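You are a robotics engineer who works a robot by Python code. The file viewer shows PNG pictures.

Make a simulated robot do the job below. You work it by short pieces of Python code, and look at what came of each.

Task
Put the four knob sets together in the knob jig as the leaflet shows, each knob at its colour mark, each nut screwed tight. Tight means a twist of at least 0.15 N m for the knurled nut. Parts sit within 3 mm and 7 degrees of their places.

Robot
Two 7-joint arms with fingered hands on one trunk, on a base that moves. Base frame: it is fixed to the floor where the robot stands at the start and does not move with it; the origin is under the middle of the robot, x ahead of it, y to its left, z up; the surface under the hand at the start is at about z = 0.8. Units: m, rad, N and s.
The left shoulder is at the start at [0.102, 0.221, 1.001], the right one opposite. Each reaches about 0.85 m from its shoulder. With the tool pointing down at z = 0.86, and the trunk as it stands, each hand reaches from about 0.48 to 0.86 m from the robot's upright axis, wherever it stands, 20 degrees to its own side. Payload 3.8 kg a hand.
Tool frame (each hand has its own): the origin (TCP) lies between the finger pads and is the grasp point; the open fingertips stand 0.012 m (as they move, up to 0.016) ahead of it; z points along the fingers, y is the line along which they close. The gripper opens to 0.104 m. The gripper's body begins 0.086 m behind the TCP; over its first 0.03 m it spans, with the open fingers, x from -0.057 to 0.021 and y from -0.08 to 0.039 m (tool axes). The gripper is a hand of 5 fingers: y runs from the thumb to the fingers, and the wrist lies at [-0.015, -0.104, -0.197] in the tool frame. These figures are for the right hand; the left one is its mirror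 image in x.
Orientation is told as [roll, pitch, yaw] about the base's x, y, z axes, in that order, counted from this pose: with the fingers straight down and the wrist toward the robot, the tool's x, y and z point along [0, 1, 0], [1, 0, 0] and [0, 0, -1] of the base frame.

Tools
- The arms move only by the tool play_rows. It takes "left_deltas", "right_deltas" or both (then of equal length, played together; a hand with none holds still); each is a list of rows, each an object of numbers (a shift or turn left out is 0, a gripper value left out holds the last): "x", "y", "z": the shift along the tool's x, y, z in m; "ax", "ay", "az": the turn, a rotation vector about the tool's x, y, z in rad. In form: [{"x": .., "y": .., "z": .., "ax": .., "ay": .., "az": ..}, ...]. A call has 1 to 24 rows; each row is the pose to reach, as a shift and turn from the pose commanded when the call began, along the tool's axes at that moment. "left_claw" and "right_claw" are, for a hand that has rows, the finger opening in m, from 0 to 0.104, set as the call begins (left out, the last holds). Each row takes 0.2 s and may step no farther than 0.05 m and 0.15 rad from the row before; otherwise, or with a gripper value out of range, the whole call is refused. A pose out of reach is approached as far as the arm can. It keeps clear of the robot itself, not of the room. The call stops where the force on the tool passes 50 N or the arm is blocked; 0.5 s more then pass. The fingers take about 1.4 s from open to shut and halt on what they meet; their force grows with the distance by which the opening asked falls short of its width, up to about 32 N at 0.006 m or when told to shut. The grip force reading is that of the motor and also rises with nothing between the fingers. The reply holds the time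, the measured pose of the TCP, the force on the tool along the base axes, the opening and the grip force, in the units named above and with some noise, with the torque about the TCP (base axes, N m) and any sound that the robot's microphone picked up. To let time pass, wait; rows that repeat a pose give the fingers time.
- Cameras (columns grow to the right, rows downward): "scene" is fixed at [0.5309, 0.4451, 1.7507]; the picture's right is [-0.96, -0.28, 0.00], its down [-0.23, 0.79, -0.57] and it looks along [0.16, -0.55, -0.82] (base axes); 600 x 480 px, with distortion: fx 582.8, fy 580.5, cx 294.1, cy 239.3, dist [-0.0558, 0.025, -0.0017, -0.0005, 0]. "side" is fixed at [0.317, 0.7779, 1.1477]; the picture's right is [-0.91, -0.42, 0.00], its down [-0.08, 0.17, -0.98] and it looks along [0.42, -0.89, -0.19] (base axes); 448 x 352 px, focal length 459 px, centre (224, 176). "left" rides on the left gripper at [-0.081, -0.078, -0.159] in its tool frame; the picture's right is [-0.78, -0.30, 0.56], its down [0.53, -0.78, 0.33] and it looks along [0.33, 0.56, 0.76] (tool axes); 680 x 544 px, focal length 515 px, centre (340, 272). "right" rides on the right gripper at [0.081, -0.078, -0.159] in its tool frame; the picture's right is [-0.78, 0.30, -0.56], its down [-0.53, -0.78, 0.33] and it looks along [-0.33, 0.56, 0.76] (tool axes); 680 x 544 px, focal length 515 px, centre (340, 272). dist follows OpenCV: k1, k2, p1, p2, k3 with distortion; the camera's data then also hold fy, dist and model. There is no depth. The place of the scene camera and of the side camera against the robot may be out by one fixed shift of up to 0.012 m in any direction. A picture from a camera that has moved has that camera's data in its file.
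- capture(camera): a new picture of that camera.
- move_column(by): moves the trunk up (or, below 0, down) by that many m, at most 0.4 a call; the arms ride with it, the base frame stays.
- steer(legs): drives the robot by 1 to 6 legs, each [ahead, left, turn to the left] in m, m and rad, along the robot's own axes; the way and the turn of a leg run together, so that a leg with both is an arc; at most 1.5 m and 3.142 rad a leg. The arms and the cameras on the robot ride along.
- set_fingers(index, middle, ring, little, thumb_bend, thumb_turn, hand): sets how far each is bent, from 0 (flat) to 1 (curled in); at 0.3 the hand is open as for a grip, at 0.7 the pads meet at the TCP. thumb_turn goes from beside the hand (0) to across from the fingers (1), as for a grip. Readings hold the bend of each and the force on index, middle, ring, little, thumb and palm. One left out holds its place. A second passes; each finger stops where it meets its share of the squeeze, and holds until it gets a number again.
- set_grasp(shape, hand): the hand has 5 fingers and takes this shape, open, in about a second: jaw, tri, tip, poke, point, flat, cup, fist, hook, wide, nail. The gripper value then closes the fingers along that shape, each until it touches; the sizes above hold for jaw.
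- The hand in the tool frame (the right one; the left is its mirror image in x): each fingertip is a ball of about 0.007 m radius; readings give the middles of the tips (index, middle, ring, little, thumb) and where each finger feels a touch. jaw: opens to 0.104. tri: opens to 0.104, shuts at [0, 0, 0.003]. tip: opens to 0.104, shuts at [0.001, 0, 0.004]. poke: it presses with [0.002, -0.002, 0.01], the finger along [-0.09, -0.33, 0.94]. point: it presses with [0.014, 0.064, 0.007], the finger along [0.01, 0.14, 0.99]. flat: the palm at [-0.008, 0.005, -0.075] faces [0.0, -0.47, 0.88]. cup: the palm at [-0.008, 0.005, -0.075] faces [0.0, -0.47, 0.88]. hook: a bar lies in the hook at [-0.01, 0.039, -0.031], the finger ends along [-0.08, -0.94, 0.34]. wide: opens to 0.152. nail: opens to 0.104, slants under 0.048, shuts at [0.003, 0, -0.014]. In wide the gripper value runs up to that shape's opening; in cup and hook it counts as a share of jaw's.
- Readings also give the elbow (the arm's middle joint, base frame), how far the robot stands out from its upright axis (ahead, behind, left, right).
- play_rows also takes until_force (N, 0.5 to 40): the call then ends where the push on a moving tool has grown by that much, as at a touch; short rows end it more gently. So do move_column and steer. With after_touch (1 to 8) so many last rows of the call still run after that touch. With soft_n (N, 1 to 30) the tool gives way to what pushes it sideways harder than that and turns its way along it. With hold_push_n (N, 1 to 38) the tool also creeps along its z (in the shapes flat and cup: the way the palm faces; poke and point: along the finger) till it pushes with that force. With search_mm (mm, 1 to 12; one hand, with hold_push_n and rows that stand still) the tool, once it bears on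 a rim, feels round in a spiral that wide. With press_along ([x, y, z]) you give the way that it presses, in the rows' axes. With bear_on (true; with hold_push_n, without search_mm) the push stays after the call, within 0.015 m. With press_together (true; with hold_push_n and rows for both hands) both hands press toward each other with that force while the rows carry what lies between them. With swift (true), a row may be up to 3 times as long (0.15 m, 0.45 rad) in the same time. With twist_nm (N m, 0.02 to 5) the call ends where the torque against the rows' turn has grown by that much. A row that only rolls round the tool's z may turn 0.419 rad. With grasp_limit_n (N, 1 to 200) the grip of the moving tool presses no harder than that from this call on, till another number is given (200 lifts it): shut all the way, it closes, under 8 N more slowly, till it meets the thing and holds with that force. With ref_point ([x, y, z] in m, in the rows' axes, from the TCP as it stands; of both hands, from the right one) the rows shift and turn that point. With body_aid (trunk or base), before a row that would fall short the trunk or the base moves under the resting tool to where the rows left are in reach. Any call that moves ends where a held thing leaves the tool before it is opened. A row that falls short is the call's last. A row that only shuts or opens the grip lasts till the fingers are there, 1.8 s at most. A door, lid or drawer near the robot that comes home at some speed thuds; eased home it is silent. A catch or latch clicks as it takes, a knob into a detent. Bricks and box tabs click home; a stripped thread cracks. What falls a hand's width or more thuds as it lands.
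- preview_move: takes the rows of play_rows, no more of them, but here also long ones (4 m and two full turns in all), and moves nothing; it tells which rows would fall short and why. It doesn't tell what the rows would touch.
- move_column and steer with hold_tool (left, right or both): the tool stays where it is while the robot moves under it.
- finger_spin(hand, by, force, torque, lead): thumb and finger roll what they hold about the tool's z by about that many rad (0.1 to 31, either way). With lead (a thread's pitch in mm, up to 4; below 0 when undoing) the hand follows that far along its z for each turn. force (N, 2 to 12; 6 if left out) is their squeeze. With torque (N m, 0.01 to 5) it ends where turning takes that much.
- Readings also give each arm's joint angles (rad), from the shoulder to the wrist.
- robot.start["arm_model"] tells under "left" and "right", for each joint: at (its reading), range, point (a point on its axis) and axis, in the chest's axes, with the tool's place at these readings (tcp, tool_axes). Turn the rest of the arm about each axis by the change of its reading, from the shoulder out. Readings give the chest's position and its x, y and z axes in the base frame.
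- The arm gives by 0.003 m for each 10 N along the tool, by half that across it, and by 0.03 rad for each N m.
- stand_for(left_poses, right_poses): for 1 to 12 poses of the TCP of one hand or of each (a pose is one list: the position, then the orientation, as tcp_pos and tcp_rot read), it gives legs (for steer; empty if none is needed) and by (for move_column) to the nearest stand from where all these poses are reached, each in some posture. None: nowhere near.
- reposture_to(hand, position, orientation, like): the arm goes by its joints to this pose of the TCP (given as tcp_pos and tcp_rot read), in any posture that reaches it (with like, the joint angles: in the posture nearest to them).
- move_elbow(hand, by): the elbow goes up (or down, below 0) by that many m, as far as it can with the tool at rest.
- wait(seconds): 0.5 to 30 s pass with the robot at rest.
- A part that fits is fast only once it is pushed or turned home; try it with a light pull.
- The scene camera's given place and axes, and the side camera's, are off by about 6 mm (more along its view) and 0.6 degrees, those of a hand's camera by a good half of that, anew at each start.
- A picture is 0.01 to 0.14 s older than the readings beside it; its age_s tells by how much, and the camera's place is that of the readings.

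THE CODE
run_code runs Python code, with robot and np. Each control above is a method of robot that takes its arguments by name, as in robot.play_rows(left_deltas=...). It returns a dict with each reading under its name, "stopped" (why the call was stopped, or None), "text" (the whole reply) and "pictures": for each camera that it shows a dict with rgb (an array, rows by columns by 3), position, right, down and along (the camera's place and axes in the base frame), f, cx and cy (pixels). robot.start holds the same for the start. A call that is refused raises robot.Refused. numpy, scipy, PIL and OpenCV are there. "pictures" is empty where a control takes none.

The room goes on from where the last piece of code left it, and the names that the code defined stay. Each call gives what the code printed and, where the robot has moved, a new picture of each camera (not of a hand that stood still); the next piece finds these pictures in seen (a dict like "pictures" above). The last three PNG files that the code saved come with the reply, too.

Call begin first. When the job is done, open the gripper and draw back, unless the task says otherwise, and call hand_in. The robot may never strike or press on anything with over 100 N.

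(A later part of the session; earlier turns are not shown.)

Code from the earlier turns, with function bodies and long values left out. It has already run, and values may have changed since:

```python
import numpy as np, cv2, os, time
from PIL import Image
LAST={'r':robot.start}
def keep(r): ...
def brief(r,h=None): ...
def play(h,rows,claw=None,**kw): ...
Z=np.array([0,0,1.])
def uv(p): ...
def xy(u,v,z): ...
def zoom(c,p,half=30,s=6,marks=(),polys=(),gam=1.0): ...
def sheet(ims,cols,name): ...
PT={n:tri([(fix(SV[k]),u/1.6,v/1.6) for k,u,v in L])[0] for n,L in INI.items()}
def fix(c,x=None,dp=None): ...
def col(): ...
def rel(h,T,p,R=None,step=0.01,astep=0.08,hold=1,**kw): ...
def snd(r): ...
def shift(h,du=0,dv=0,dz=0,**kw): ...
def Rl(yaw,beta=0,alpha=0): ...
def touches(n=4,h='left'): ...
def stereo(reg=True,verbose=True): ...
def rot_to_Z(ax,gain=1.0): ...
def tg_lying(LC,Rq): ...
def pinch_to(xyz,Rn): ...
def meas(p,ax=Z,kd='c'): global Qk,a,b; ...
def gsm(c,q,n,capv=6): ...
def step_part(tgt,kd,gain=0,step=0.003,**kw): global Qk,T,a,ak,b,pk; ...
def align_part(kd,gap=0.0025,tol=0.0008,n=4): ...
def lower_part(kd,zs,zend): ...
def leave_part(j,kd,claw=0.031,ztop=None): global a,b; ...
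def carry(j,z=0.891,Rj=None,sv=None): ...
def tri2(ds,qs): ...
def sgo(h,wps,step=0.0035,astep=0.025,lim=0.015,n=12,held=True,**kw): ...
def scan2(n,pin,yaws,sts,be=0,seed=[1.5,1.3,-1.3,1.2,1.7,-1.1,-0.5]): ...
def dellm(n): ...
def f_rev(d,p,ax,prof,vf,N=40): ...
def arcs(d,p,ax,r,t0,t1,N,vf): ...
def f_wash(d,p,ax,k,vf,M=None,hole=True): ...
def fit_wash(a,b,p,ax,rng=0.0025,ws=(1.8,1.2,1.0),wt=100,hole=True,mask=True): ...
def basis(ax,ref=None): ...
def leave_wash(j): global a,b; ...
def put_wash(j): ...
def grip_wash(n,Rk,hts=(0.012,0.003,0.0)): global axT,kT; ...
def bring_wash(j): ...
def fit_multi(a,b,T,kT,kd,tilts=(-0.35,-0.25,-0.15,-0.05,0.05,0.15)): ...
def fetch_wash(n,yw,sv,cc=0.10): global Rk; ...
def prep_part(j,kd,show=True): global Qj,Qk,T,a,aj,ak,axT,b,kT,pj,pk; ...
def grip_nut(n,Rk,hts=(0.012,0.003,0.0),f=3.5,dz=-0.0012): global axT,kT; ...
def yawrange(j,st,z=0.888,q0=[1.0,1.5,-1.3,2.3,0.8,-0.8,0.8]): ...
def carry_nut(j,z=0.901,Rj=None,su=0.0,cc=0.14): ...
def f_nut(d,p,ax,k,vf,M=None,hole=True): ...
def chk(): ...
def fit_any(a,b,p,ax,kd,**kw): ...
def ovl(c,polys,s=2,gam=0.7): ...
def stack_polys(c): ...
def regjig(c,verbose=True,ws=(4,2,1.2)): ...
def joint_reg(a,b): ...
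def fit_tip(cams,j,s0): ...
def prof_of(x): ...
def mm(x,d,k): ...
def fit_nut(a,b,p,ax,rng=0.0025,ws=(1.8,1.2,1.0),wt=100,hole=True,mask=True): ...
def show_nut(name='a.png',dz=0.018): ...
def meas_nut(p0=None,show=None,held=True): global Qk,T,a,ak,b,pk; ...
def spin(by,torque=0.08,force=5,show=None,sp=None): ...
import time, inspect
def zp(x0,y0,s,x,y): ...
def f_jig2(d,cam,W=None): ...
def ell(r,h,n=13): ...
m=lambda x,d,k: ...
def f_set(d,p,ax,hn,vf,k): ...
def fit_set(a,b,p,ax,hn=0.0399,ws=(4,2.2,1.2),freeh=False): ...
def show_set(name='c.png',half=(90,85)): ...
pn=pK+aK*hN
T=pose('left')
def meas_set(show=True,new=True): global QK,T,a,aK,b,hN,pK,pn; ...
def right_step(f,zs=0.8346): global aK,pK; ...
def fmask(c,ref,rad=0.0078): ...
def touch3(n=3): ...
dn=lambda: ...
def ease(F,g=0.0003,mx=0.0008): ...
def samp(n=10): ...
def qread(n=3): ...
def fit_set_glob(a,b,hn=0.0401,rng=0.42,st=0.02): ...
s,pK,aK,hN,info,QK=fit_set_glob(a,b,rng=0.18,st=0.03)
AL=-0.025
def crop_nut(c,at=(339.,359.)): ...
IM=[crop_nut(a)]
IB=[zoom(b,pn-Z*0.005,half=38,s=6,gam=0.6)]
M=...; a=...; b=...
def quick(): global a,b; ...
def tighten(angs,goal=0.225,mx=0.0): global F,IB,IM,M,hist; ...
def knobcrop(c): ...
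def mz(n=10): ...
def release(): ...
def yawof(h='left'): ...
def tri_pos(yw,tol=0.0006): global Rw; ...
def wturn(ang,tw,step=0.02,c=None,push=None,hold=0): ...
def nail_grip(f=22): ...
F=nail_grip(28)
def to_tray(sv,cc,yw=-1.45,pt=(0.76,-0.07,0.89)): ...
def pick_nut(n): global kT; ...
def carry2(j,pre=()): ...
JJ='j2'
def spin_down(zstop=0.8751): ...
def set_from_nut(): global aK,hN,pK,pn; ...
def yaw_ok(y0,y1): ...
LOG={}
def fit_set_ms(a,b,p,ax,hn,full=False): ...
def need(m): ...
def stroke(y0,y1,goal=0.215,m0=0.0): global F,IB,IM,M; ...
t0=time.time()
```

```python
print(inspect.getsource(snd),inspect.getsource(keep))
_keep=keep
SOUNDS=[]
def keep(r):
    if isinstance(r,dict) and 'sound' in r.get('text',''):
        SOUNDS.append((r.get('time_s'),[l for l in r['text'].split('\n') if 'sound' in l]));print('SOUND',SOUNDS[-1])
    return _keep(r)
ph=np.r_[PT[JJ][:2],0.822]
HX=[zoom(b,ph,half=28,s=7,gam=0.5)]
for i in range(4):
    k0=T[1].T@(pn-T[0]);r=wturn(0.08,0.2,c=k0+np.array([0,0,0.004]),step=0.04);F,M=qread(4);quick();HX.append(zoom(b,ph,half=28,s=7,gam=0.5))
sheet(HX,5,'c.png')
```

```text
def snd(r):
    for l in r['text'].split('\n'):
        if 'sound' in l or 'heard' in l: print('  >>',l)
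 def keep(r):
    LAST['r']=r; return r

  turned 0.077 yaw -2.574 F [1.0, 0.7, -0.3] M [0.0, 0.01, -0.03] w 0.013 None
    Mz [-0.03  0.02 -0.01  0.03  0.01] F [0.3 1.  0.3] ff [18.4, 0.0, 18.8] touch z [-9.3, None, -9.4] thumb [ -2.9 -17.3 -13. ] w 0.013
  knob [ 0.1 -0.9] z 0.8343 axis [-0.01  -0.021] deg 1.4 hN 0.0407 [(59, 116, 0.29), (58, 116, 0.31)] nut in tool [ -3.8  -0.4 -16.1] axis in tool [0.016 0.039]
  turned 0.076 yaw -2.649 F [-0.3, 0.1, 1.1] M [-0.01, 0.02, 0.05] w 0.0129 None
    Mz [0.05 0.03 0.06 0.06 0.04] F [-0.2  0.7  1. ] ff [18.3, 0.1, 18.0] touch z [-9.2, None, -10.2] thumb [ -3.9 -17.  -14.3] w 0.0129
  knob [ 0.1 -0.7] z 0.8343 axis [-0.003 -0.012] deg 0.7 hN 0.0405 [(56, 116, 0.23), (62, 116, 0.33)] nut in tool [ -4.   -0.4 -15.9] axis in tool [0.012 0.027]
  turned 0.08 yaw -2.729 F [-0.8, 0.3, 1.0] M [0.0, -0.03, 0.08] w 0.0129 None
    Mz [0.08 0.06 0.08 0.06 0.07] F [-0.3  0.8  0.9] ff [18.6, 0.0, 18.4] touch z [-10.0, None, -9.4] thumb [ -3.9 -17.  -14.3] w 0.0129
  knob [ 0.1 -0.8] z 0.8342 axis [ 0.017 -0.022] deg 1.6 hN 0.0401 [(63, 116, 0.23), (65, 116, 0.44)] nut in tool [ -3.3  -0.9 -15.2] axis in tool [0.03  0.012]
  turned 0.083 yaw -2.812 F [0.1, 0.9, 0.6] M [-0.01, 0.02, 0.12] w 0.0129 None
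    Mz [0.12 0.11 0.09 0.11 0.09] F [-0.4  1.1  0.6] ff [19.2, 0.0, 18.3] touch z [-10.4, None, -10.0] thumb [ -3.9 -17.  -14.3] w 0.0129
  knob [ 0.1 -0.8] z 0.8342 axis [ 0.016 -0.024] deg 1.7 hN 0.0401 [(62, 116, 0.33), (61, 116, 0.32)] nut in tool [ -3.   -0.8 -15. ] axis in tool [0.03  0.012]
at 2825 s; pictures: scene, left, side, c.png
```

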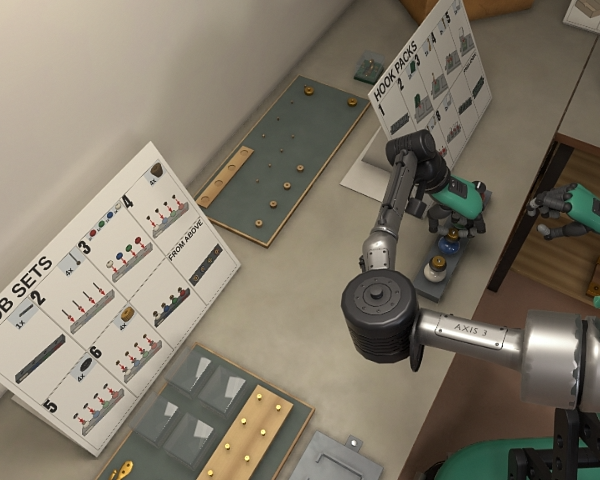

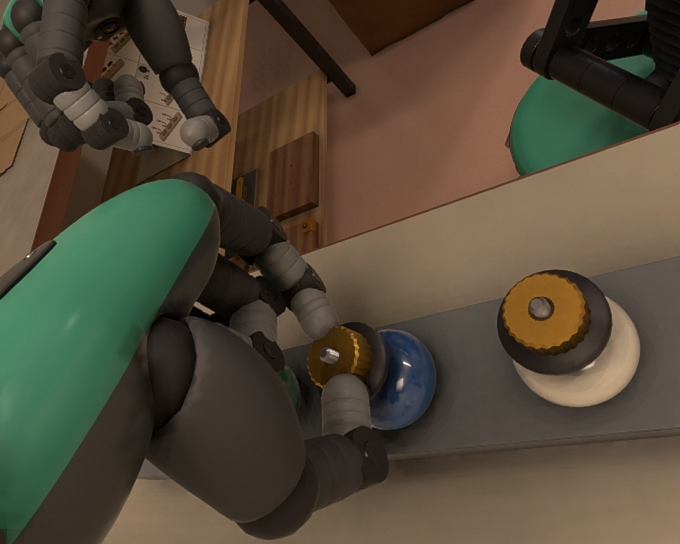

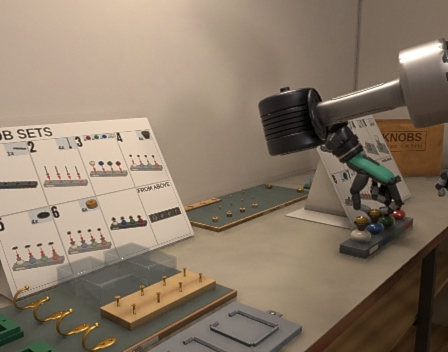

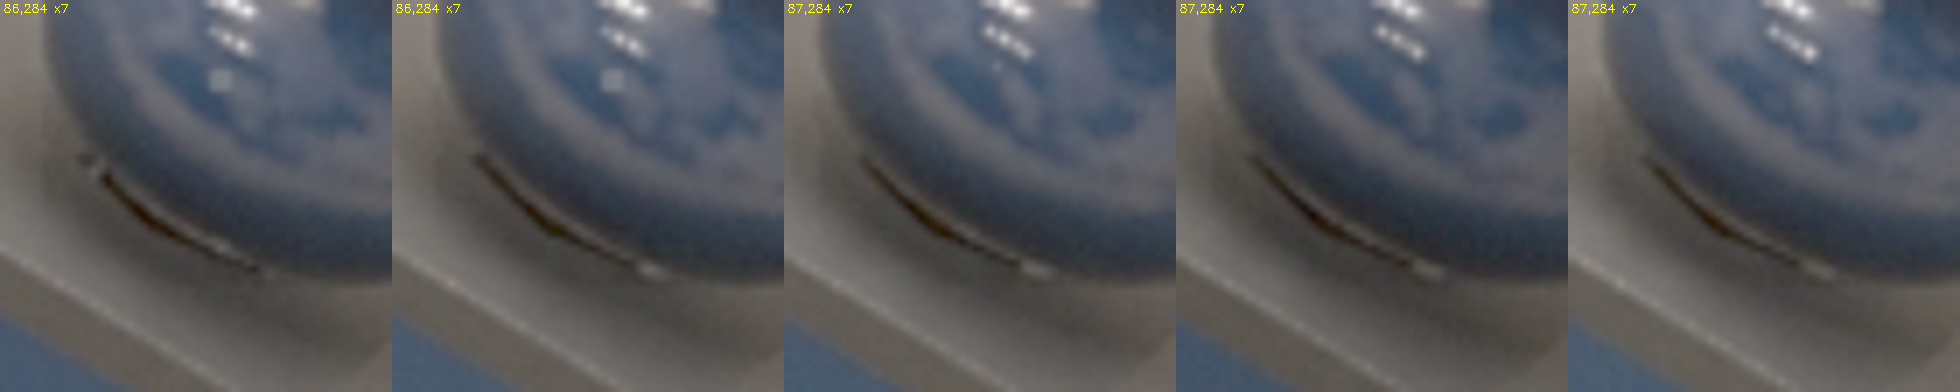

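```python
def qread(n=3):
    F=[LAST['r']['left_force']];M=[LAST['r']['left_moment']]
    for i in range(n):
        r=play('left',[{}]);F.append(r['left_force']);M.append(r['left_moment'])
    t=r.get('left_touch') or [None]*5
    print('    Mz',np.array(M)[:,2],'F',np.round(np.mean(F,0),1),'ff',[r['left_finger forces'][i] for i in (0,4)],'touch z',[round(t[i][2]*1000,1) if isinstance(t[i],list) else None for i in (0,4)],'tips x',np.round(np.array(r['left_fingertips'])[[0,4],0]*1000,1),'w',r['left_width'])
    return np.mean(F,0),np.mean(M,0)
def stroke(y0,y1,goal=0.215,m0=0.0,st=None):
    global IM,IB,F,M
    tri_pos(y0);f=6;L=LOG.setdefault(JJ,[]);L.append([]);why='range';ph=np.r_[PT[JJ][:2],0.822]
    r=play('left',[{}]*3,claw=0,grasp_limit_n=f);snd(r)
    def squeeze(fn):
        nonlocal f
        while f<fn: f=min(fn,f+7);play('left',[{}]*2,claw=0,grasp_limit_n=f)
    squeeze(need(m0));m_,F=touches(1);meas_set(False)
    IM=[crop_nut(a)];IB=[zoom(b,ph,half=28,s=7,gam=0.5)];mx=0;cnt=0
    if F[2]>4.5 or np.hypot(*aK[:2])>0.045: print('bad grip');return 'bad'
    while yawof()>y1+0.05:
        ang=min(st or (0.3 if (max(mx,m0)<0.06) else 0.17),yawof()-y1)
        k0=T[1].T@(pn-T[0]);r=wturn(ang,0.08 if f<10 else 0.2,c=k0+np.array([0,0,0.004]),step=0.04);F,M=qread(3);L[-1].append(round(float(M[2]),3))
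        quick();IM.append(crop_nut(a));IB.append(zoom(b,ph,half=28,s=7,gam=0.5));k1=T[1].T@(pn-T[0])
        cnt+=M[2]>goal-0.012
        if M[2]>goal+0.02 or cnt>=2: why='tight';break
        if M[2]<mx-0.06 or np.linalg.norm(F[:2])>4.5 or F[2]>7 or np.hypot(*aK[:2])>0.055 or abs(k1[0]-k0[0])>0.002 or k1[2]>-0.0135: why='slip';break
        if np.hypot(*aK[:2])>0.035:
            rel('left',T,T[0]-np.r_[aK[:2],0]*0.03,step=0.0005,hold=0);quick()
        if F[2]>4.5: shift('left',dz=0.0006,step=0.0006,hold=0)
        mx=max(mx,M[2]);squeeze(need(M[2]+0.02))
    print(why,L)
    n=min(7,len(IM));sheet([cv2.resize(i,(280,280)) for i in IM[-n:]+IB[-n:]],n,'c.png')
    if why!='slip':release()
    return why
release()
TK=np.array([-0.0026,-0.0004,-0.0160])
t0=time.time();why=stroke(-1.0,-2.8,m0=0.11);print(time.time()-t0)
```

```text
turned -0.046 yaw -2.766 F [-0.7, 1.5, 0.5] M [-0.03, -0.01, 0.08] w 0.013 None
  knob [-0.1 -0.3] z 0.834 axis [0.002 0.004] deg 0.2 hN 0.0404 [(79, 116, 0.34), (64, 116, 0.48)] nut in tool [ -5.2  -0.7 -15.9] axis in tool [-0.     0.017]
  knob [-1.  -0.8] z 0.8344 axis [0.007 0.008] deg 0.6 hN 0.0398 [(89, 116, 0.45), (101, 116, 0.29)] nut in tool [ -3.6  -0.6 -10.7] axis in tool [0.014 0.024]
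  knob [-0.9 -0.8] z 0.8344 axis [0.009 0.005] deg 0.6 hN 0.0399 [(84, 116, 0.32), (98, 116, 0.3)] nut in tool [ -3.   -0.5 -16.8] axis in tool [0.004 0.027]
  knob [-0.9 -0.8] z 0.8344 axis [0.005 0.006] deg 0.4 hN 0.0398 [(83, 116, 0.39), (102, 116, 0.32)] nut in tool [ -2.3  -0.3 -15.8] axis in tool [0.006 0.024]
  touch [[-1.1, 9.6, -9.6], [-1.4, -11.5, -10.3]] ff 16.8 18.0 w 0.0148 tips [[-3.3, 13.8, -12.9], [-3.4, -16.9, -14.6]] F [0.1  0.98 0.54] z 0.859
  knob [-1.1 -0.9] z 0.8343 axis [ 0.004 -0.001] deg 0.2 hN 0.0399 [(63, 116, 0.31), (74, 116, 0.31)] nut in tool [ -2.6   0.2 -15.6] axis in tool [0.003 0.028]
  turned 0.169 yaw -1.171 F [0.8, 0.3, 1.0] M [0.01, 0.0, 0.07] w 0.0151 None
    Mz [0.07 0.09 0.03 0.18] F [ 1.2 -0.2  0.9] ff [17.0, 16.6] touch z [-9.4, -11.1] tips x [-8.3 -3.1] w 0.0143
  knob [-1.2 -0.8] z 0.8342 axis [-0.009  0.005] deg 0.6 hN 0.0401 [(66, 116, 0.34), (80, 116, 0.22)] nut in tool [ -4.6  -0.2 -15.5] axis in tool [-0.004  0.012]
  turned 0.175 yaw -1.344 F [-0.9, 1.4, 5.2] M [0.0, -0.03, 0.0] w 0.0001 stopped in row 5 (left hand): the held thing left the tool; the commanded pose is now the measured one
    Mz [ 0.   -0.01 -0.02 -0.02] F [-0.2  0.7  3.3] ff [0.0, 0.0] touch z [None, None] tips x [-3.6 -3.4] w 0.0001
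  knob [-1.  -0.5] z 0.8352 axis [-0.026 -0.007] deg 1.6 hN 0.0401 [(24, 116, 0.37), (48, 116, 0.36)] nut in tool [ -4.5  -1.1 -15.4] axis in tool [-0.026  0.025]
slip [[-0.008, -0.003, 0.035, 0.025, -0.013, 0.02, 0.015], [0.003, 0.028, 0.04, 0.035, 0.043, 0.045], [0.048, 0.085, 0.035, 0.075, -0.01], [0.092, -0.013]]
89.966135263443
at 2849 s; pictures: scene, left, side, c.png
```

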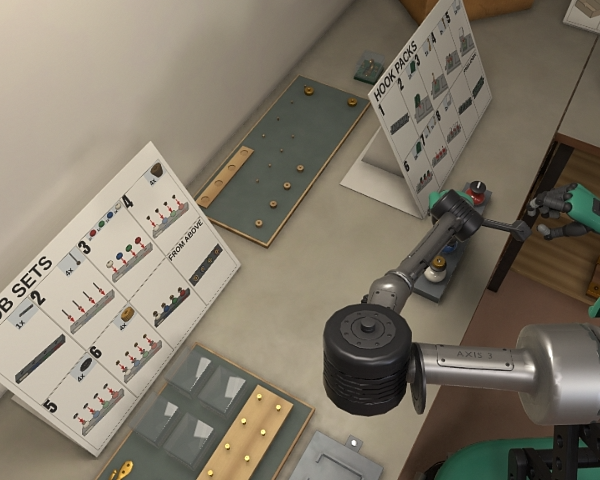

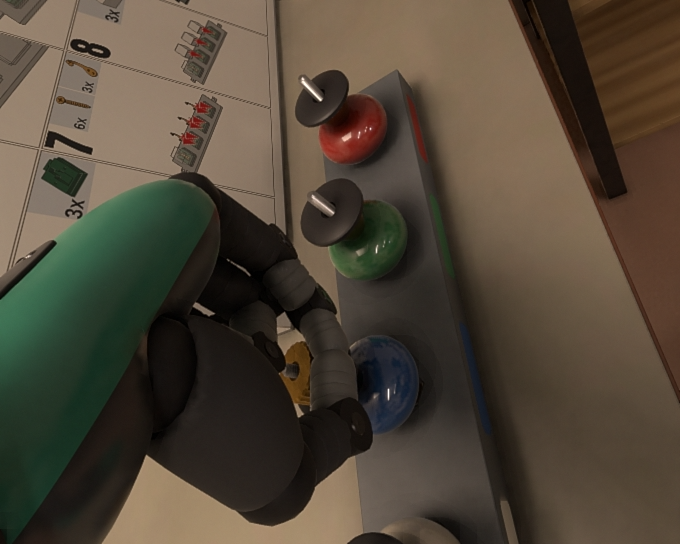

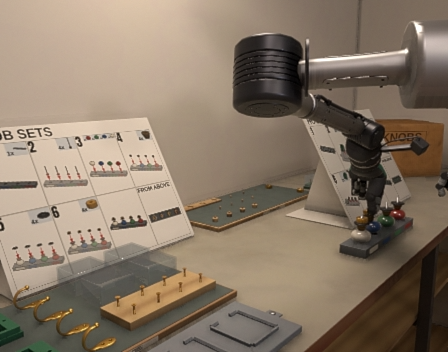

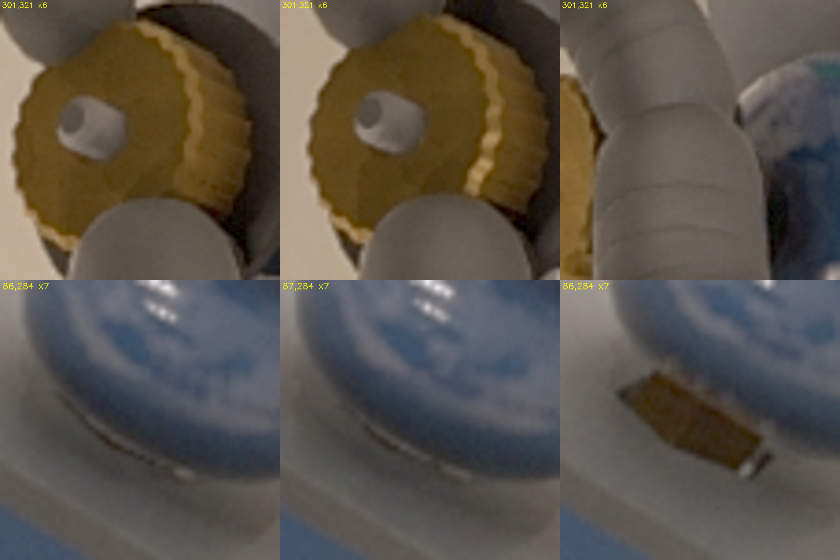

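```python
a,b=stereo();print(SOUNDS)
s,pK,aK,hN,info,QK=fit_set_glob(a,b,st=0.04);meas_set(True,False);touches(2)
Image.fromarray(b['rgb']).save('b.png')
```

```text
reg left [-1.   0.3 -0.8  0.1 -0.3 -0.4] [(91, 156, 0.21)]
  reg right [-0.9  0.4  0.6  0.6  0.4  0.3] [(95, 172, 0.28)]
[]
  knob [ 4.2 -0.9] z 0.8359 axis [ 0.253 -0.   ] deg 14.6 hN 0.0399 [(41, 116, 0.36), (53, 116, 0.27)] nut in tool [ 11.4   2.7 -14.4] axis in tool [0.248 0.08 ]
  touch [[nan, nan, nan], [nan, nan, nan]] ff 0.0 0.0 w 0.0001 tips [[-3.6, 2.8, -14.5], [-3.4, -7.4, -16.7]] F [-0.5  -0.12  2.94] z 0.8608
at 2850 s; pictures: scene, side, c.png, b.png
```

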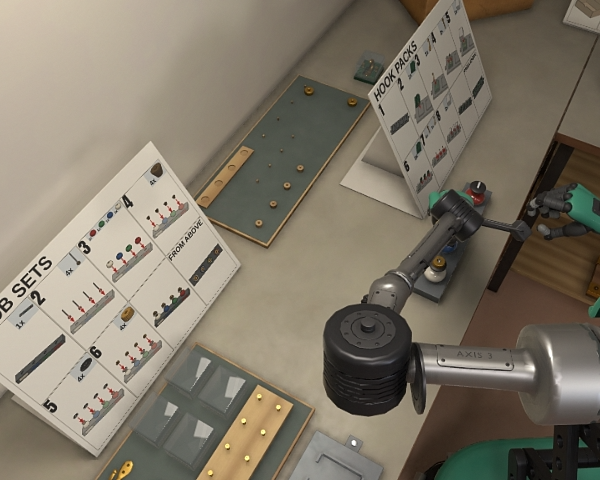

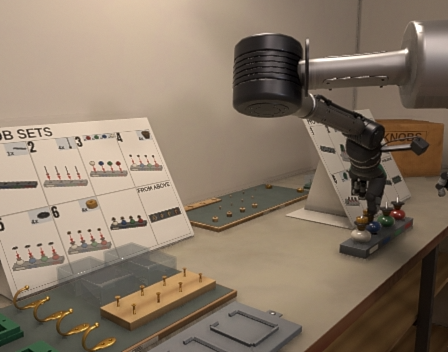

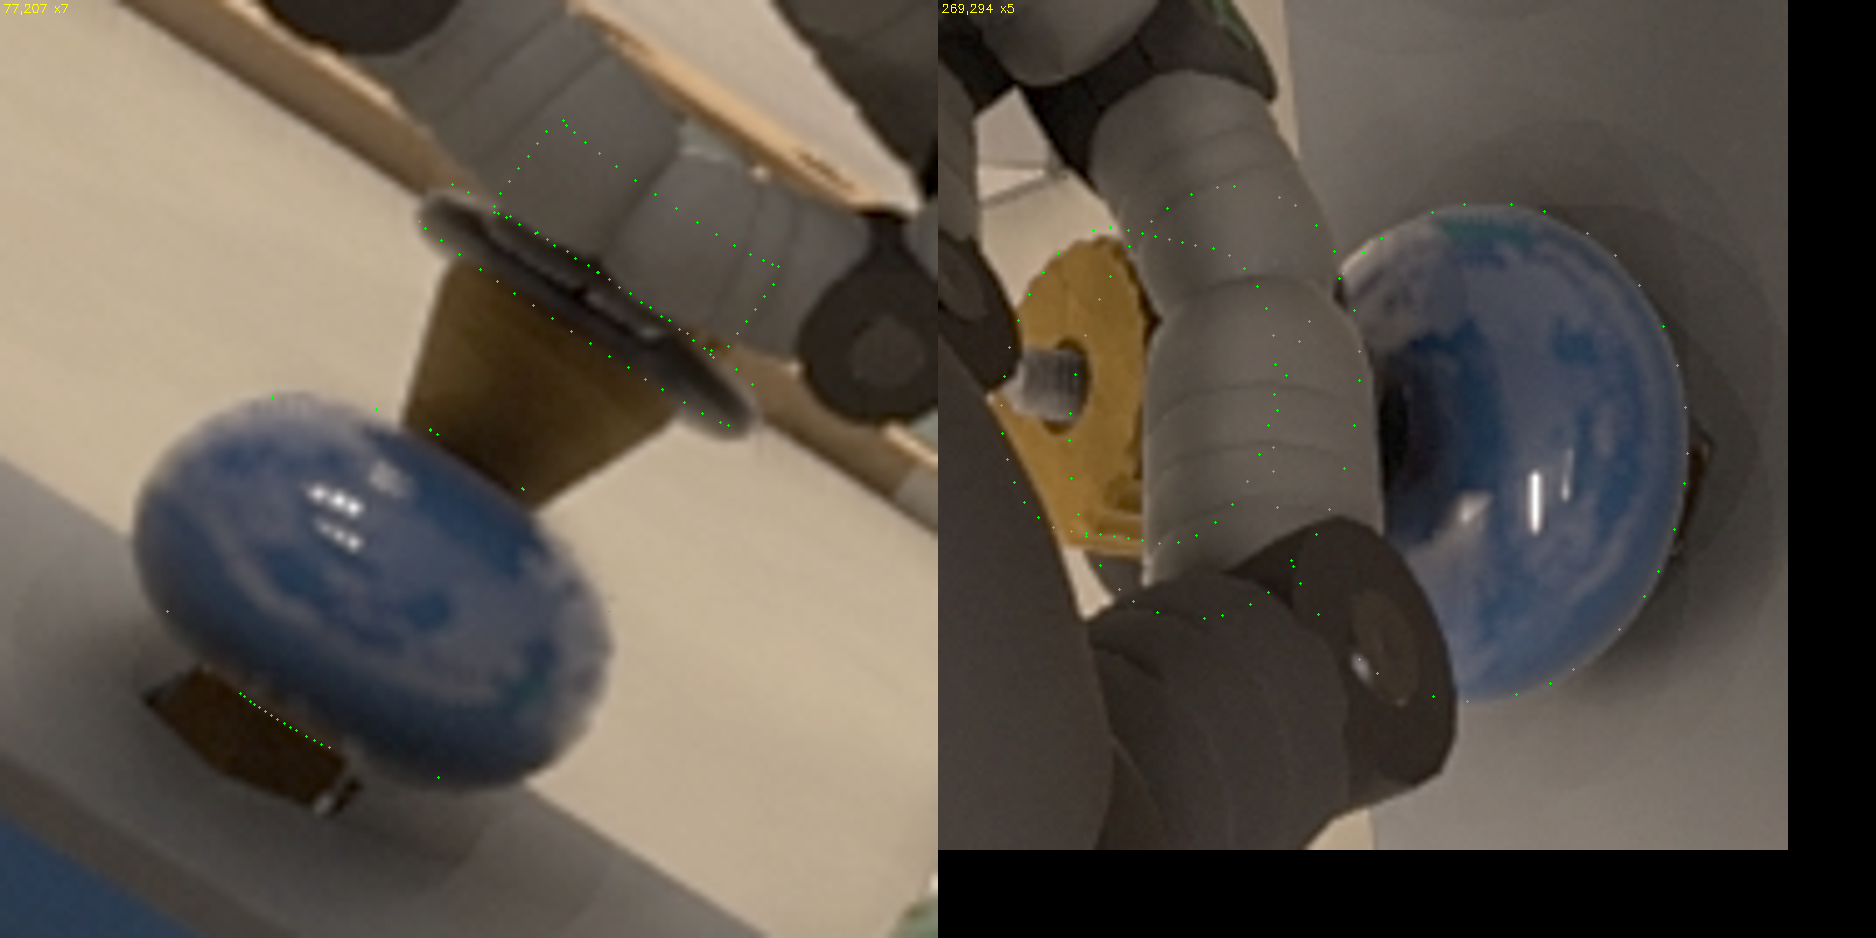

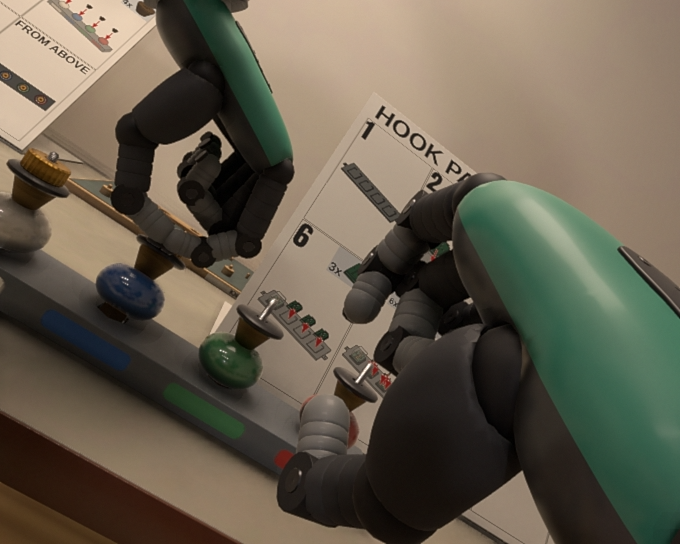

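```python
def drag_step(f):
    global pK,aK
    ph=pK-aK*0.012;tgt=np.r_[PT[JJ][:2]+xy(-0.0008,-0.0007,0)[:2],0.8223];dR=rot_to_Z(aK,f)
    c=T[0]+T[1]@np.array([-0.003,-0.002,-0.007]);ph2=ph+(tgt-ph)*f;c2=ph2+dR@(c-ph)
    print('move',np.round(uv(c2-c)*1000,1))
    r=rel('left',T,T[0]+(c2-c)+Z*0.0003,step=0.0007,until_force=3);brief(r,'left')
    pK=ph2+dR@aK*0.012;aK=dR@aK
drag_step(0.45)
a,b=stereo(verbose=False);s,pK,aK,hN,info,QK=fit_set_glob(a,b,rng=0.3,st=0.04);meas_set(True,False);touches(2)
```

```text
move [-5.8  0.1 -1.4]
left t 2852.2 p [0.4275, -0.2323, 0.8585] rot [0.002, -0.024, -1.59] F [0.4, 0.0, 3.9] M [0.01, 0.04, -0.01] w 0.0001 gf 18.9 stop None
  knob [ 2.2 -0.7] z 0.8351 axis [0.213 0.003] deg 12.3 hN 0.0402 [(40, 116, 0.3), (43, 116, 0.3)] nut in tool [ 13.6   2.9 -15.3] axis in tool [0.211 0.069]
  touch [[nan, nan, nan], [nan, nan, nan]] ff 0.1 0.0 w 0.0001 tips [[-3.6, 2.8, -14.5], [-3.4, -7.4, -16.7]] F [-0.79  0.17  4.38] z 0.8585
at 2854 s; pictures: scene, left, side, c.png
```

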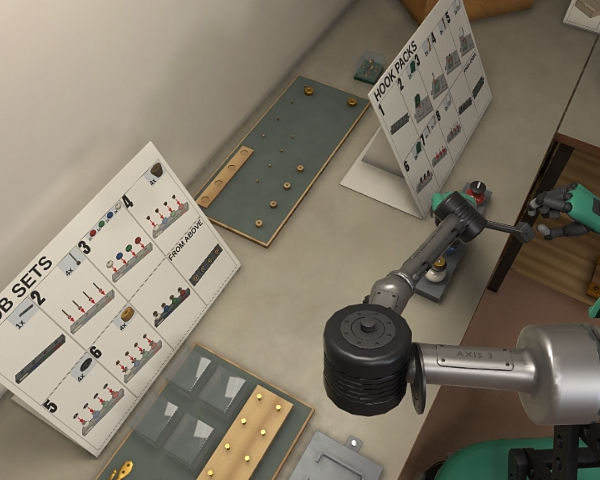

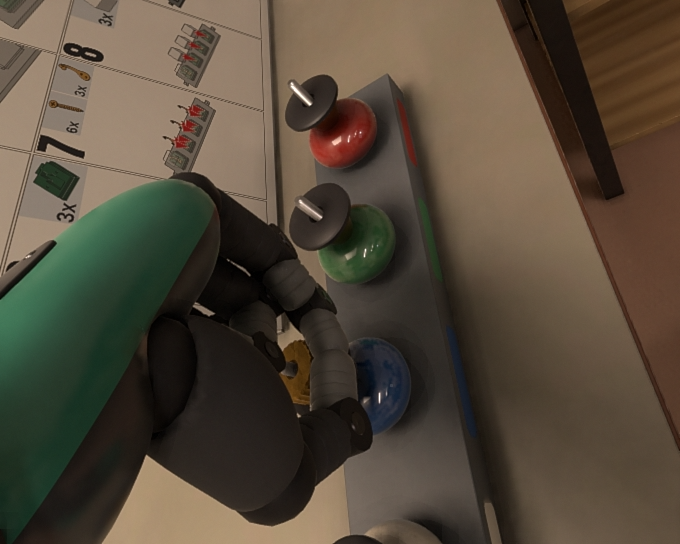

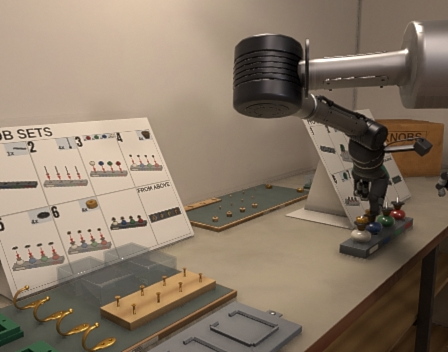

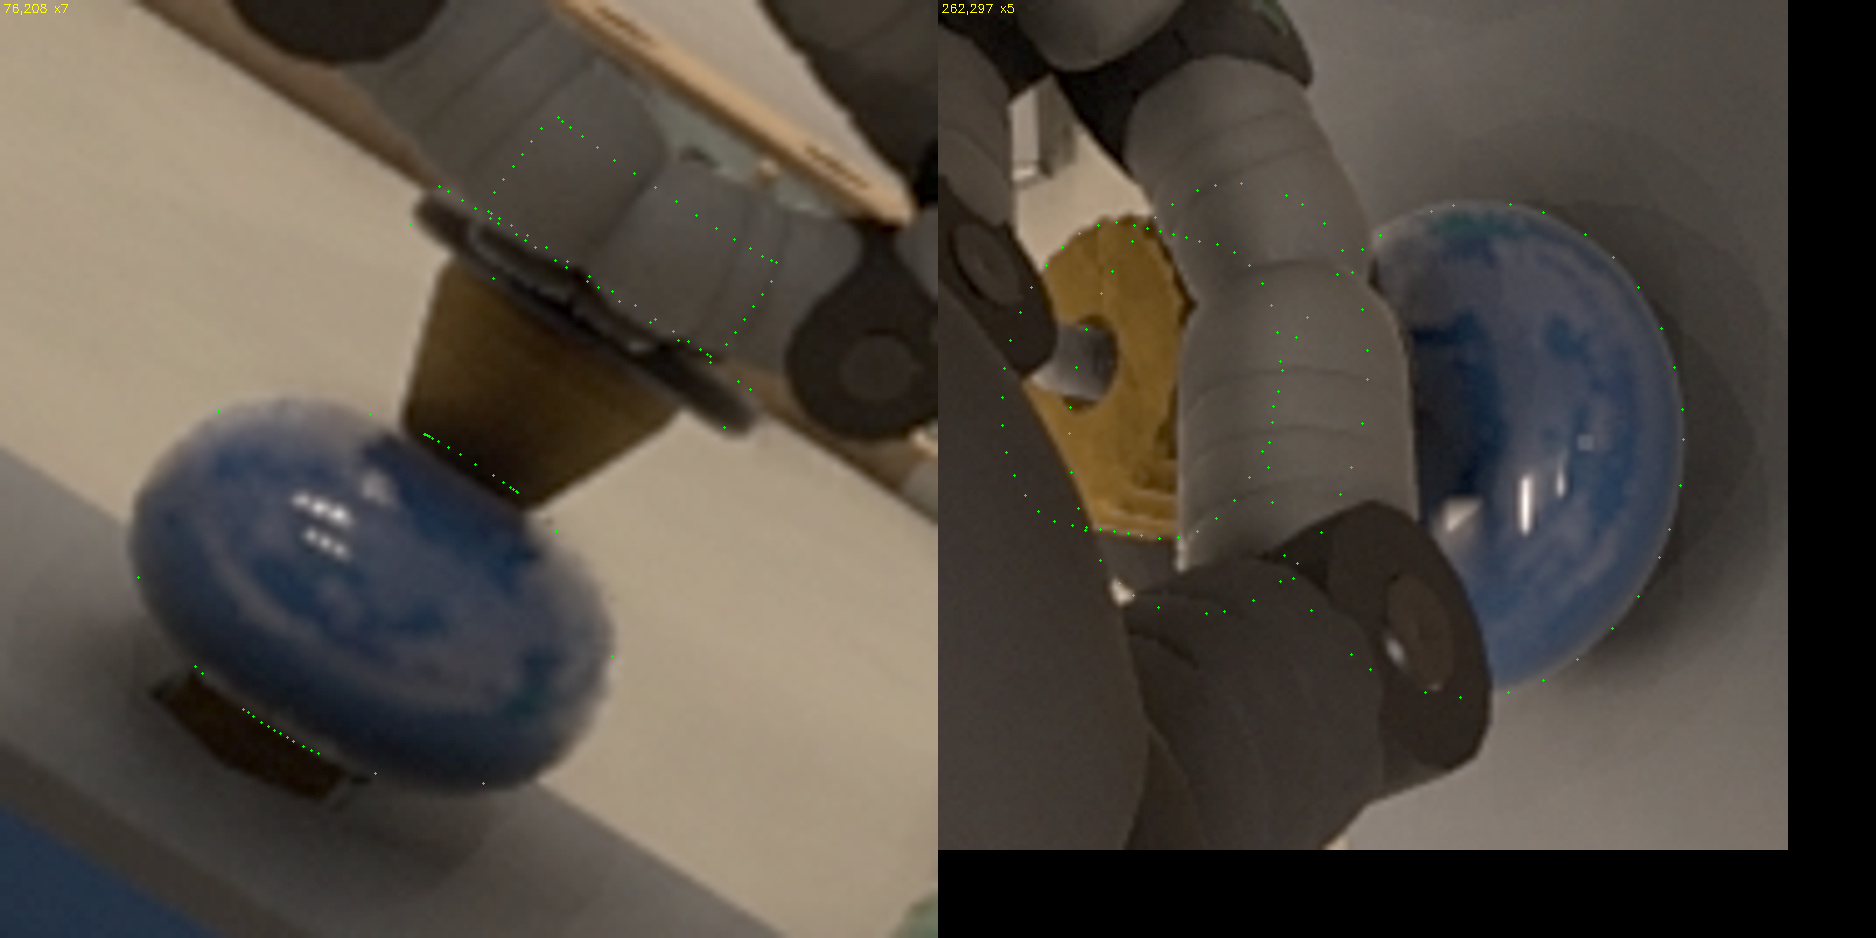

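```python
r=shift('left',du=-0.0055,dv=0.0003,dz=-0.0006,step=0.0007,until_force=3);brief(r,'left')
a,b=stereo(verbose=False);z1=zoom(b,np.r_[PT[JJ][:2],0.847],half=66,s=6,gam=0.7)
r=shift('left',dz=0.004,step=0.0005);r=shift('left',dz=0.016,du=-0.001,step=0.002);brief(r,'left')
r=play('left',[{}]*3,claw=0.031)
a,b=stereo(verbose=False);s,pK,aK,hN,info,QK=fit_set_glob(a,b,rng=0.4,st=0.04);meas_set(True,False)
Image.fromarray(z1).save('b.png')
```

```text
left t 2855.8 p [0.4223, -0.2292, 0.8575] rot [0.002, -0.024, -1.59] F [-0.8, 0.6, 2.2] M [0.0, 0.04, 0.0] w 0.0001 gf 18.7 stop None
left t 2860.4 p [0.4203, -0.2305, 0.8758] rot [0.002, -0.024, -1.59] F [-0.1, 0.0, -0.1] M [0.0, 0.02, -0.03] w 0.0001 gf 18.8 stop None
  knob [-0.9 -0.8] z 0.8343 axis [0.003 0.008] deg 0.5 hN 0.0399 [(78, 116, 0.39), (100, 116, 0.34)] nut in tool [9.2 2.1 2.6] axis in tool [0.007 0.016]
at 2862 s; pictures: scene, left, side, c.png, b.png
```

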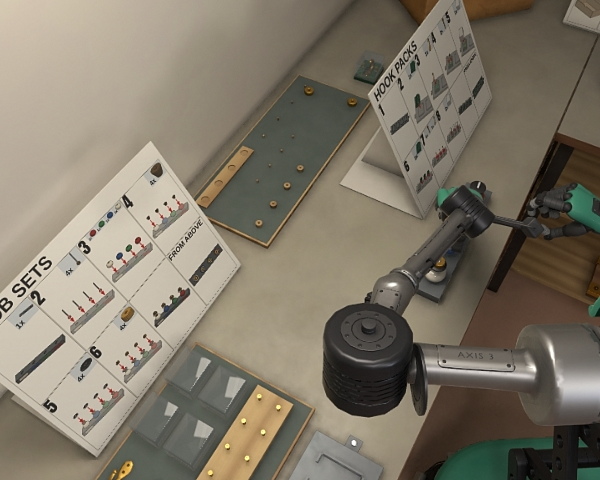

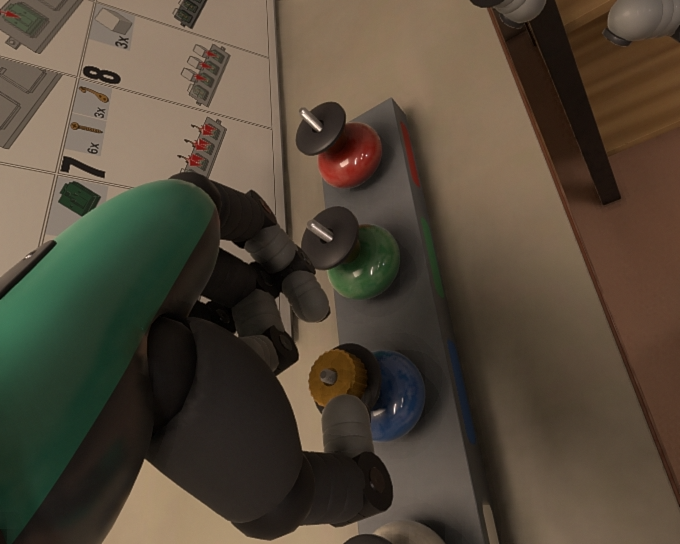

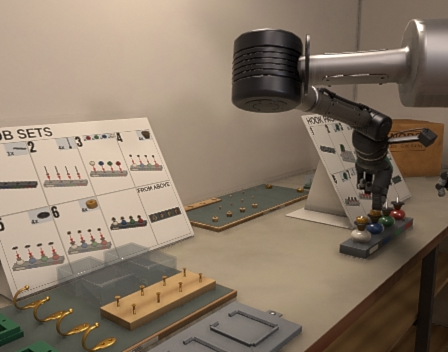

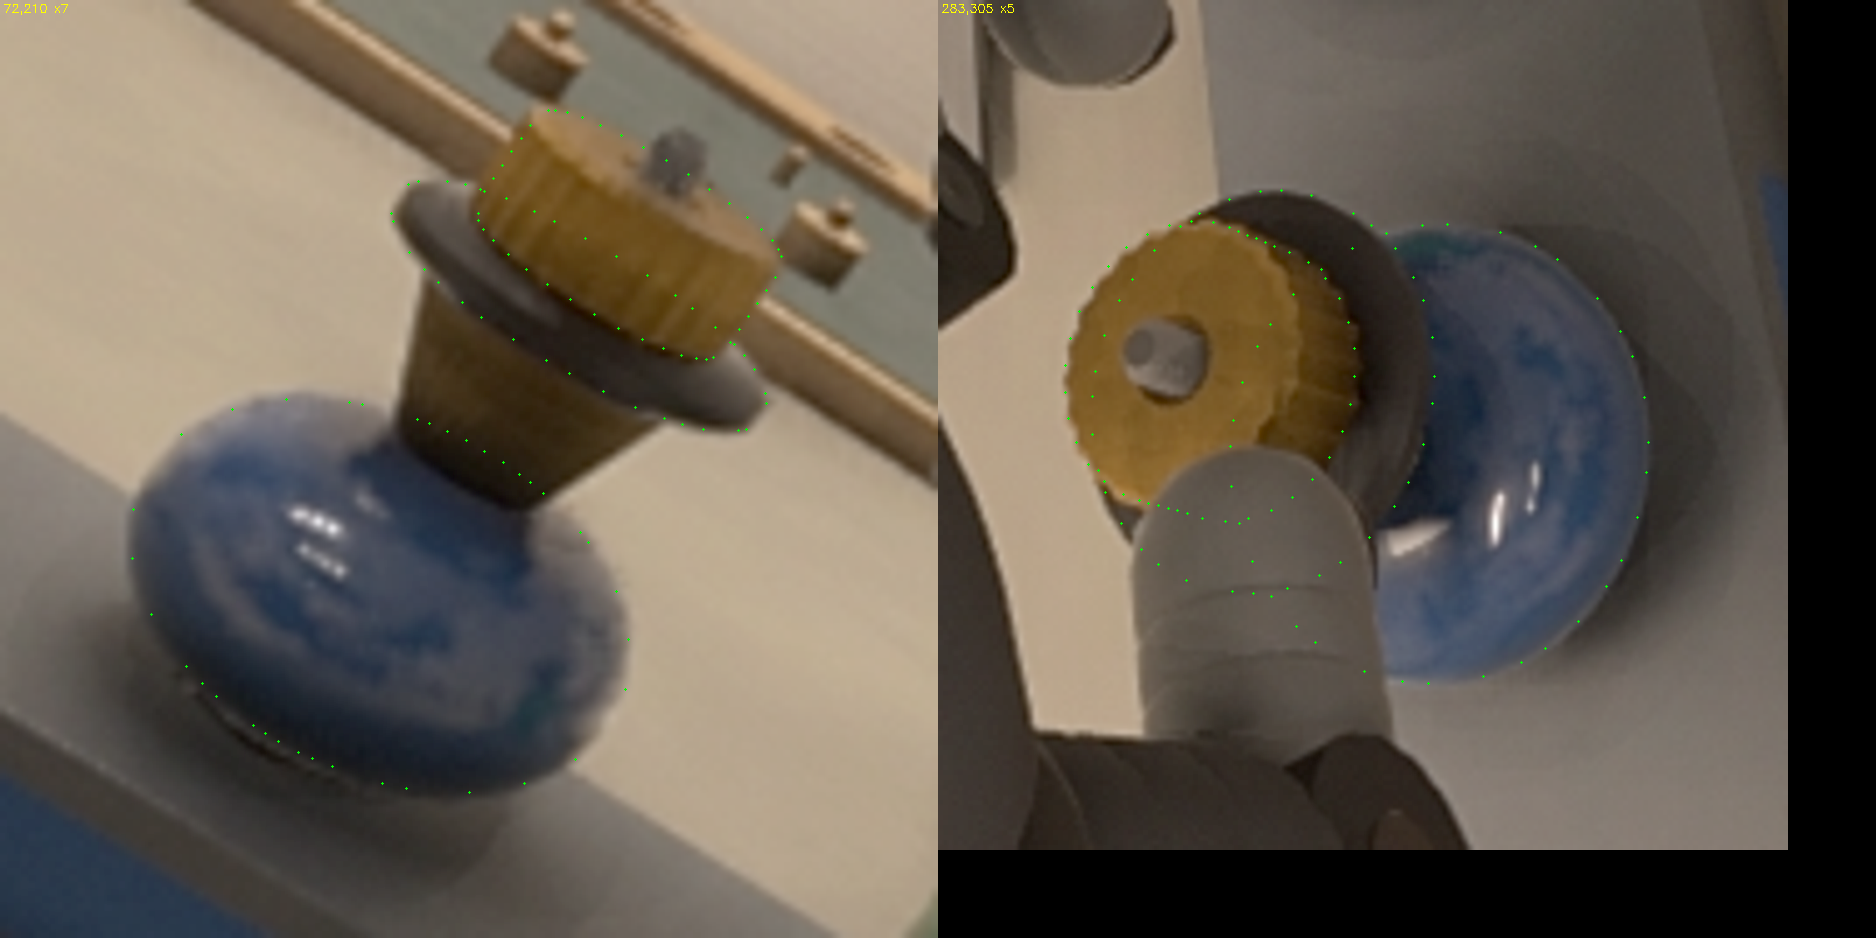

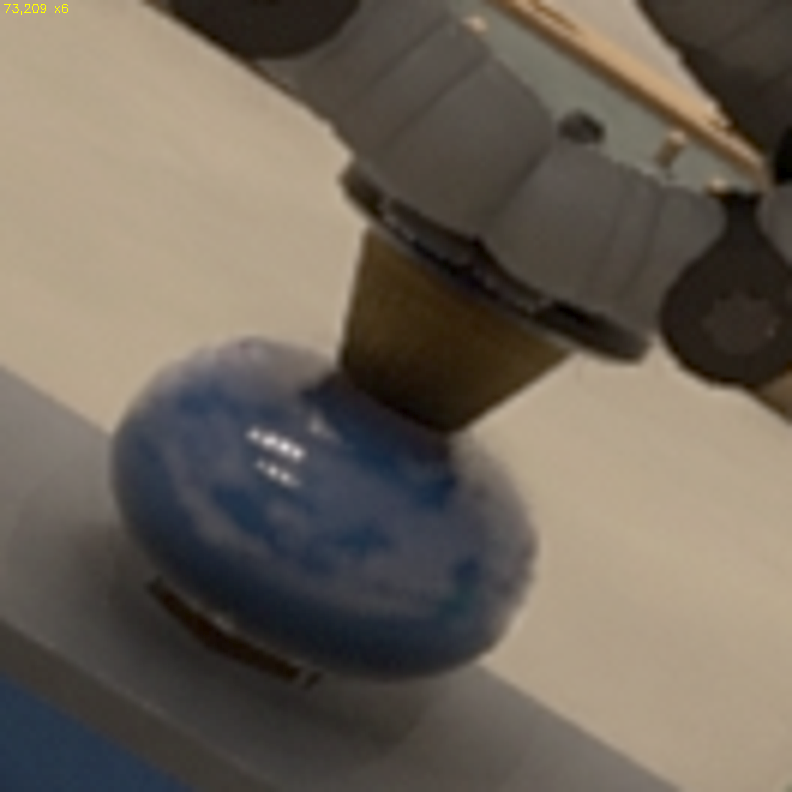

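```python
CL=0.0095
def tipsx(): return np.array(LAST['r']['left_fingertips'])[[0,4],0]
def release(back=0.04):
    if back: k0=T[1].T@(pn-T[0]);wturn(-back,None,c=k0+np.array([0,0,0.004]),step=0.02)
    r=play('left',[{}]*2,grasp_limit_n=5)
    r=play('left',[{}]*3,claw=0.031);snd(r);meas_set(False)
def stroke(y0,y1,goal=0.215,m0=0.0,fmax=24):
    """m0 = torque the nut is known to take"""
    global IM,IB,F,M
    tri_pos(y0);f=6;L=LOG.setdefault(JJ,[]);L.append([]);why='range';ph=np.r_[PT[JJ][:2],0.822]
    r=play('left',[{}]*3,claw=CL,grasp_limit_n=f);snd(r)
    m_,F=touches(1);meas_set(False);x0=tipsx()
    IM=[crop_nut(a)];IB=[zoom(b,ph,half=28,s=7,gam=0.5)];mx=0;cnt=0;m=0;i=0
    if F[2]>4.5 or np.hypot(*aK[:2])>0.045: print('bad grip');return 'bad'
    while yawof()>y1+0.04:
        if m0<0.04 and mx<0.04: ang=0.25
        elif f<10: ang=0.07
        else: ang=0.13
        ang=min(ang,yawof()-y1);i+=1
        k0=T[1].T@(pn-T[0]);r=wturn(ang,0.07 if f<10 else 0.15,c=k0+np.array([0,0,0.004]),step=0.035);F,M=qread(3);m=M[2];L[-1].append(round(float(m),3));x=tipsx()
        if r['stopped'] and 'left the tool' in r['stopped']: why='lost';break
        cnt+=m>goal-0.012
        if m>goal+0.02 or cnt>=2: why='tight';break
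        if x[0]-x[1]<-0.0030 or x.min()<-0.0075 or x.max()>0.001: why='drift';break
        if m<mx-0.06: why='drop';break
        if i%2==0 or np.linalg.norm(F[:2])>2.5:
            quick();IM.append(crop_nut(a));IB.append(zoom(b,ph,half=28,s=7,gam=0.5));k1=T[1].T@(pn-T[0])
            if np.linalg.norm(F[:2])>4.5 or F[2]>7 or np.hypot(*aK[:2])>0.055 or k1[2]>-0.0135: why='tilt';break
            if np.hypot(*aK[:2])>0.035: rel('left',T,T[0]-np.r_[aK[:2],0]*0.03,step=0.0005,hold=0);quick()
        if F[2]>4.5: shift('left',dz=0.0006,step=0.0006,hold=0)
        mx=max(mx,m);fn=min(fmax,max(6,round(m*115+3.5)))
        if m>0.035 and fn>f: f=min(fn,f+6);play('left',[{}]*2,grasp_limit_n=f)
    print(why,L[-2:])
    if why in('tight','range'):release()
    elif why in('drift','drop'):release(0)
    n=min(7,len(IM));sheet([cv2.resize(i,(280,280)) for i in IM[-n:]+IB[-n:]],n,'c.png')
    return why
TK=np.array([-0.0032,-0.0004,-0.0160]);Rw=Rl(-1.2,0,AL)
r=rel('left',T,pn-Rw@TK+Z*0.018,Rw,step=0.002,until_force=1.5);meas_set(False)
r=rel('left',T,pn-Rw@TK+Z*0.003,Rw,step=0.002,until_force=1.5);meas_set(False)
t0=time.time();why=stroke(-1.2,-2.8,m0=0.1);print(time.time()-t0)
```

```text
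knob [-1.1 -0.6] z 0.8344 axis [0.012 0.008] deg 0.8 hN 0.0397 [(92, 116, 0.46), (101, 116, 0.32)] nut in tool [-4.1 -0.5  2.6] axis in tool [0.012 0.019]
  knob [-0.9 -0.8] z 0.8343 axis [-0.006  0.009] deg 0.6 hN 0.04 [(82, 116, 0.36), (104, 116, 0.36)] nut in tool [ -2.9  -1.  -14. ] axis in tool [-0.     0.016]
  knob [-1.1 -0.8] z 0.8343 axis [0.005 0.013] deg 0.8 hN 0.0398 [(84, 116, 0.44), (102, 116, 0.37)] nut in tool [ -3.7  -1.1 -15.4] axis in tool [0.012 0.016]
  knob [-1.1 -0.7] z 0.8344 axis [0.011 0.013] deg 1.0 hN 0.0398 [(83, 116, 0.44), (103, 116, 0.41)] nut in tool [ -2.5  -0.5 -16. ] axis in tool [0.017 0.017]
  knob [-1.1 -0.7] z 0.8343 axis [0.001 0.006] deg 0.3 hN 0.0399 [(87, 116, 0.51), (104, 116, 0.32)] nut in tool [ -3.9   0.4 -15.7] axis in tool [-0.003  0.023]
  knob [-1.1 -0.8] z 0.8343 axis [-0.003  0.006] deg 0.4 hN 0.0399 [(81, 116, 0.42), (101, 116, 0.31)] nut in tool [ -3.2  -1.  -16.2] axis in tool [0.001 0.019]
  touch [[-4.3, 11.6, -13.5], [-1.9, -10.4, -11.8]] ff 4.5 5.1 w 0.0179 tips [[-2.9, 15.6, -13.9], [-3.6, -16.0, -14.9]] F [-0.01  0.44  1.17] z 0.8576
  knob [-0.7 -1.4] z 0.8341 axis [ 0.003 -0.015] deg 0.9 hN 0.0401 [(60, 116, 0.39), (84, 116, 0.29)] nut in tool [ -3.3   1.  -15.5] axis in tool [0.   0.04]
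  turned 0.072 yaw -1.264 F [-0.6, 0.7, 1.0] M [0.0, -0.01, 0.01] w 0.0179 None
    Mz [ 0.01 -0.03  0.02  0.01] F [-0.3  0.3  0.7] ff [4.5, 4.9] touch z [-14.5, -13.1] tips x [-2.9 -3.6] w 0.0178
  turned 0.072 yaw -1.336 F [-0.5, 1.0, 2.0] M [0.04, 0.01, 0.02] w 0.0178 None
    Mz [0.02 0.05 0.01 0.06] F [0.1 0.6 1. ] ff [4.6, 5.1] touch z [-14.7, -12.8] tips x [-2.9 -3.6] w 0.0178
  knob [-1.  -1.1] z 0.8342 axis [-0.013 -0.017] deg 1.3 hN 0.0401 [(65, 116, 0.43), (84, 116, 0.34)] nut in tool [ -3.7   1.2 -15.8] axis in tool [-0.016  0.039]
  turned 0.07 yaw -1.404 F [-0.2, 1.0, 1.3] M [0.0, 0.02, 0.03] w 0.0178 None
    Mz [0.03 0.01 0.03 0.02] F [-0.4  0.7  1.6] ff [4.7, 5.3] touch z [-14.3, -13.5] tips x [-2.9 -4.9] w 0.0178
  turned 0.068 yaw -1.472 F [0.8, 0.2, 0.6] M [-0.01, 0.0, 0.02] w 0.0178 None
    Mz [0.02 0.08 0.07 0.06] F [0.4 0.3 0.9] ff [5.2, 5.2] touch z [-14.0, -14.4] tips x [-3.3 -3.2] w 0.0175
  knob [-0.9 -0.9] z 0.8342 axis [-0.009 -0.012] deg 0.8 hN 0.04 [(66, 116, 0.36), (91, 116, 0.43)] nut in tool [ -3.8   1.  -15.5] axis in tool [-0.01   0.034]
  turned 0.132 yaw -1.604 F [2.4, 0.4, 1.4] M [0.04, 0.06, 0.1] w 0.0166 None
    Mz [0.1  0.06 0.07 0.06] F [1.9 0.5 1.4] ff [8.9, 8.6] touch z [-12.4, -10.7] tips x [-3.5 -3.2] w 0.0166
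  turned 0.128 yaw -1.732 F [1.0, -0.3, 2.3] M [0.0, 0.01, 0.05] w 0.0161 None
    Mz [0.05 0.04 0.06 0.08] F [1.2 0.2 2.7] ff [10.7, 9.9] touch z [-11.8, -10.9] tips x [-3.1 -2.8] w 0.0161
  knob [-1.4 -0.9] z 0.8341 axis [-0.024 -0.006] deg 1.4 hN 0.0401 [(55, 116, 0.47), (83, 116, 0.32)] nut in tool [ -5.5   0.3 -15.4] axis in tool [-0.023  0.033]
  turned 0.126 yaw -1.86 F [0.7, -0.5, 0.9] M [0.01, 0.0, 0.15] w 0.0158 None
    Mz [0.15 0.09 0.11 0.05] F [1.2 0.2 1.1] ff [10.3, 10.1] touch z [-11.8, -12.1] tips x [-3.1 -2.8] w 0.0158
  turned 0.128 yaw -1.988 F [2.6, 0.8, 0.8] M [0.02, 0.01, 0.14] w 0.0156 None
    Mz [0.14 0.12 0.12 0.14] F [1.7 0.6 1.1] ff [14.1, 14.0] touch z [-11.7, -11.3] tips x [-3.1 -4. ] w 0.0154
  knob [-0.4 -0.8] z 0.8341 axis [-0.062 -0.007] deg 3.6 hN 0.0401 [(64, 116, 0.42), (79, 116, 0.4)] nut in tool [ -7.3   0.7 -15.5] axis in tool [-0.051  0.05 ]
tilt [[0.092, -0.013], [0.003, 0.035, 0.023, 0.058, 0.073, 0.057, 0.1, 0.13]]
229.26980447769165
at 2892 s; pictures: scene, left, side, c.png
```

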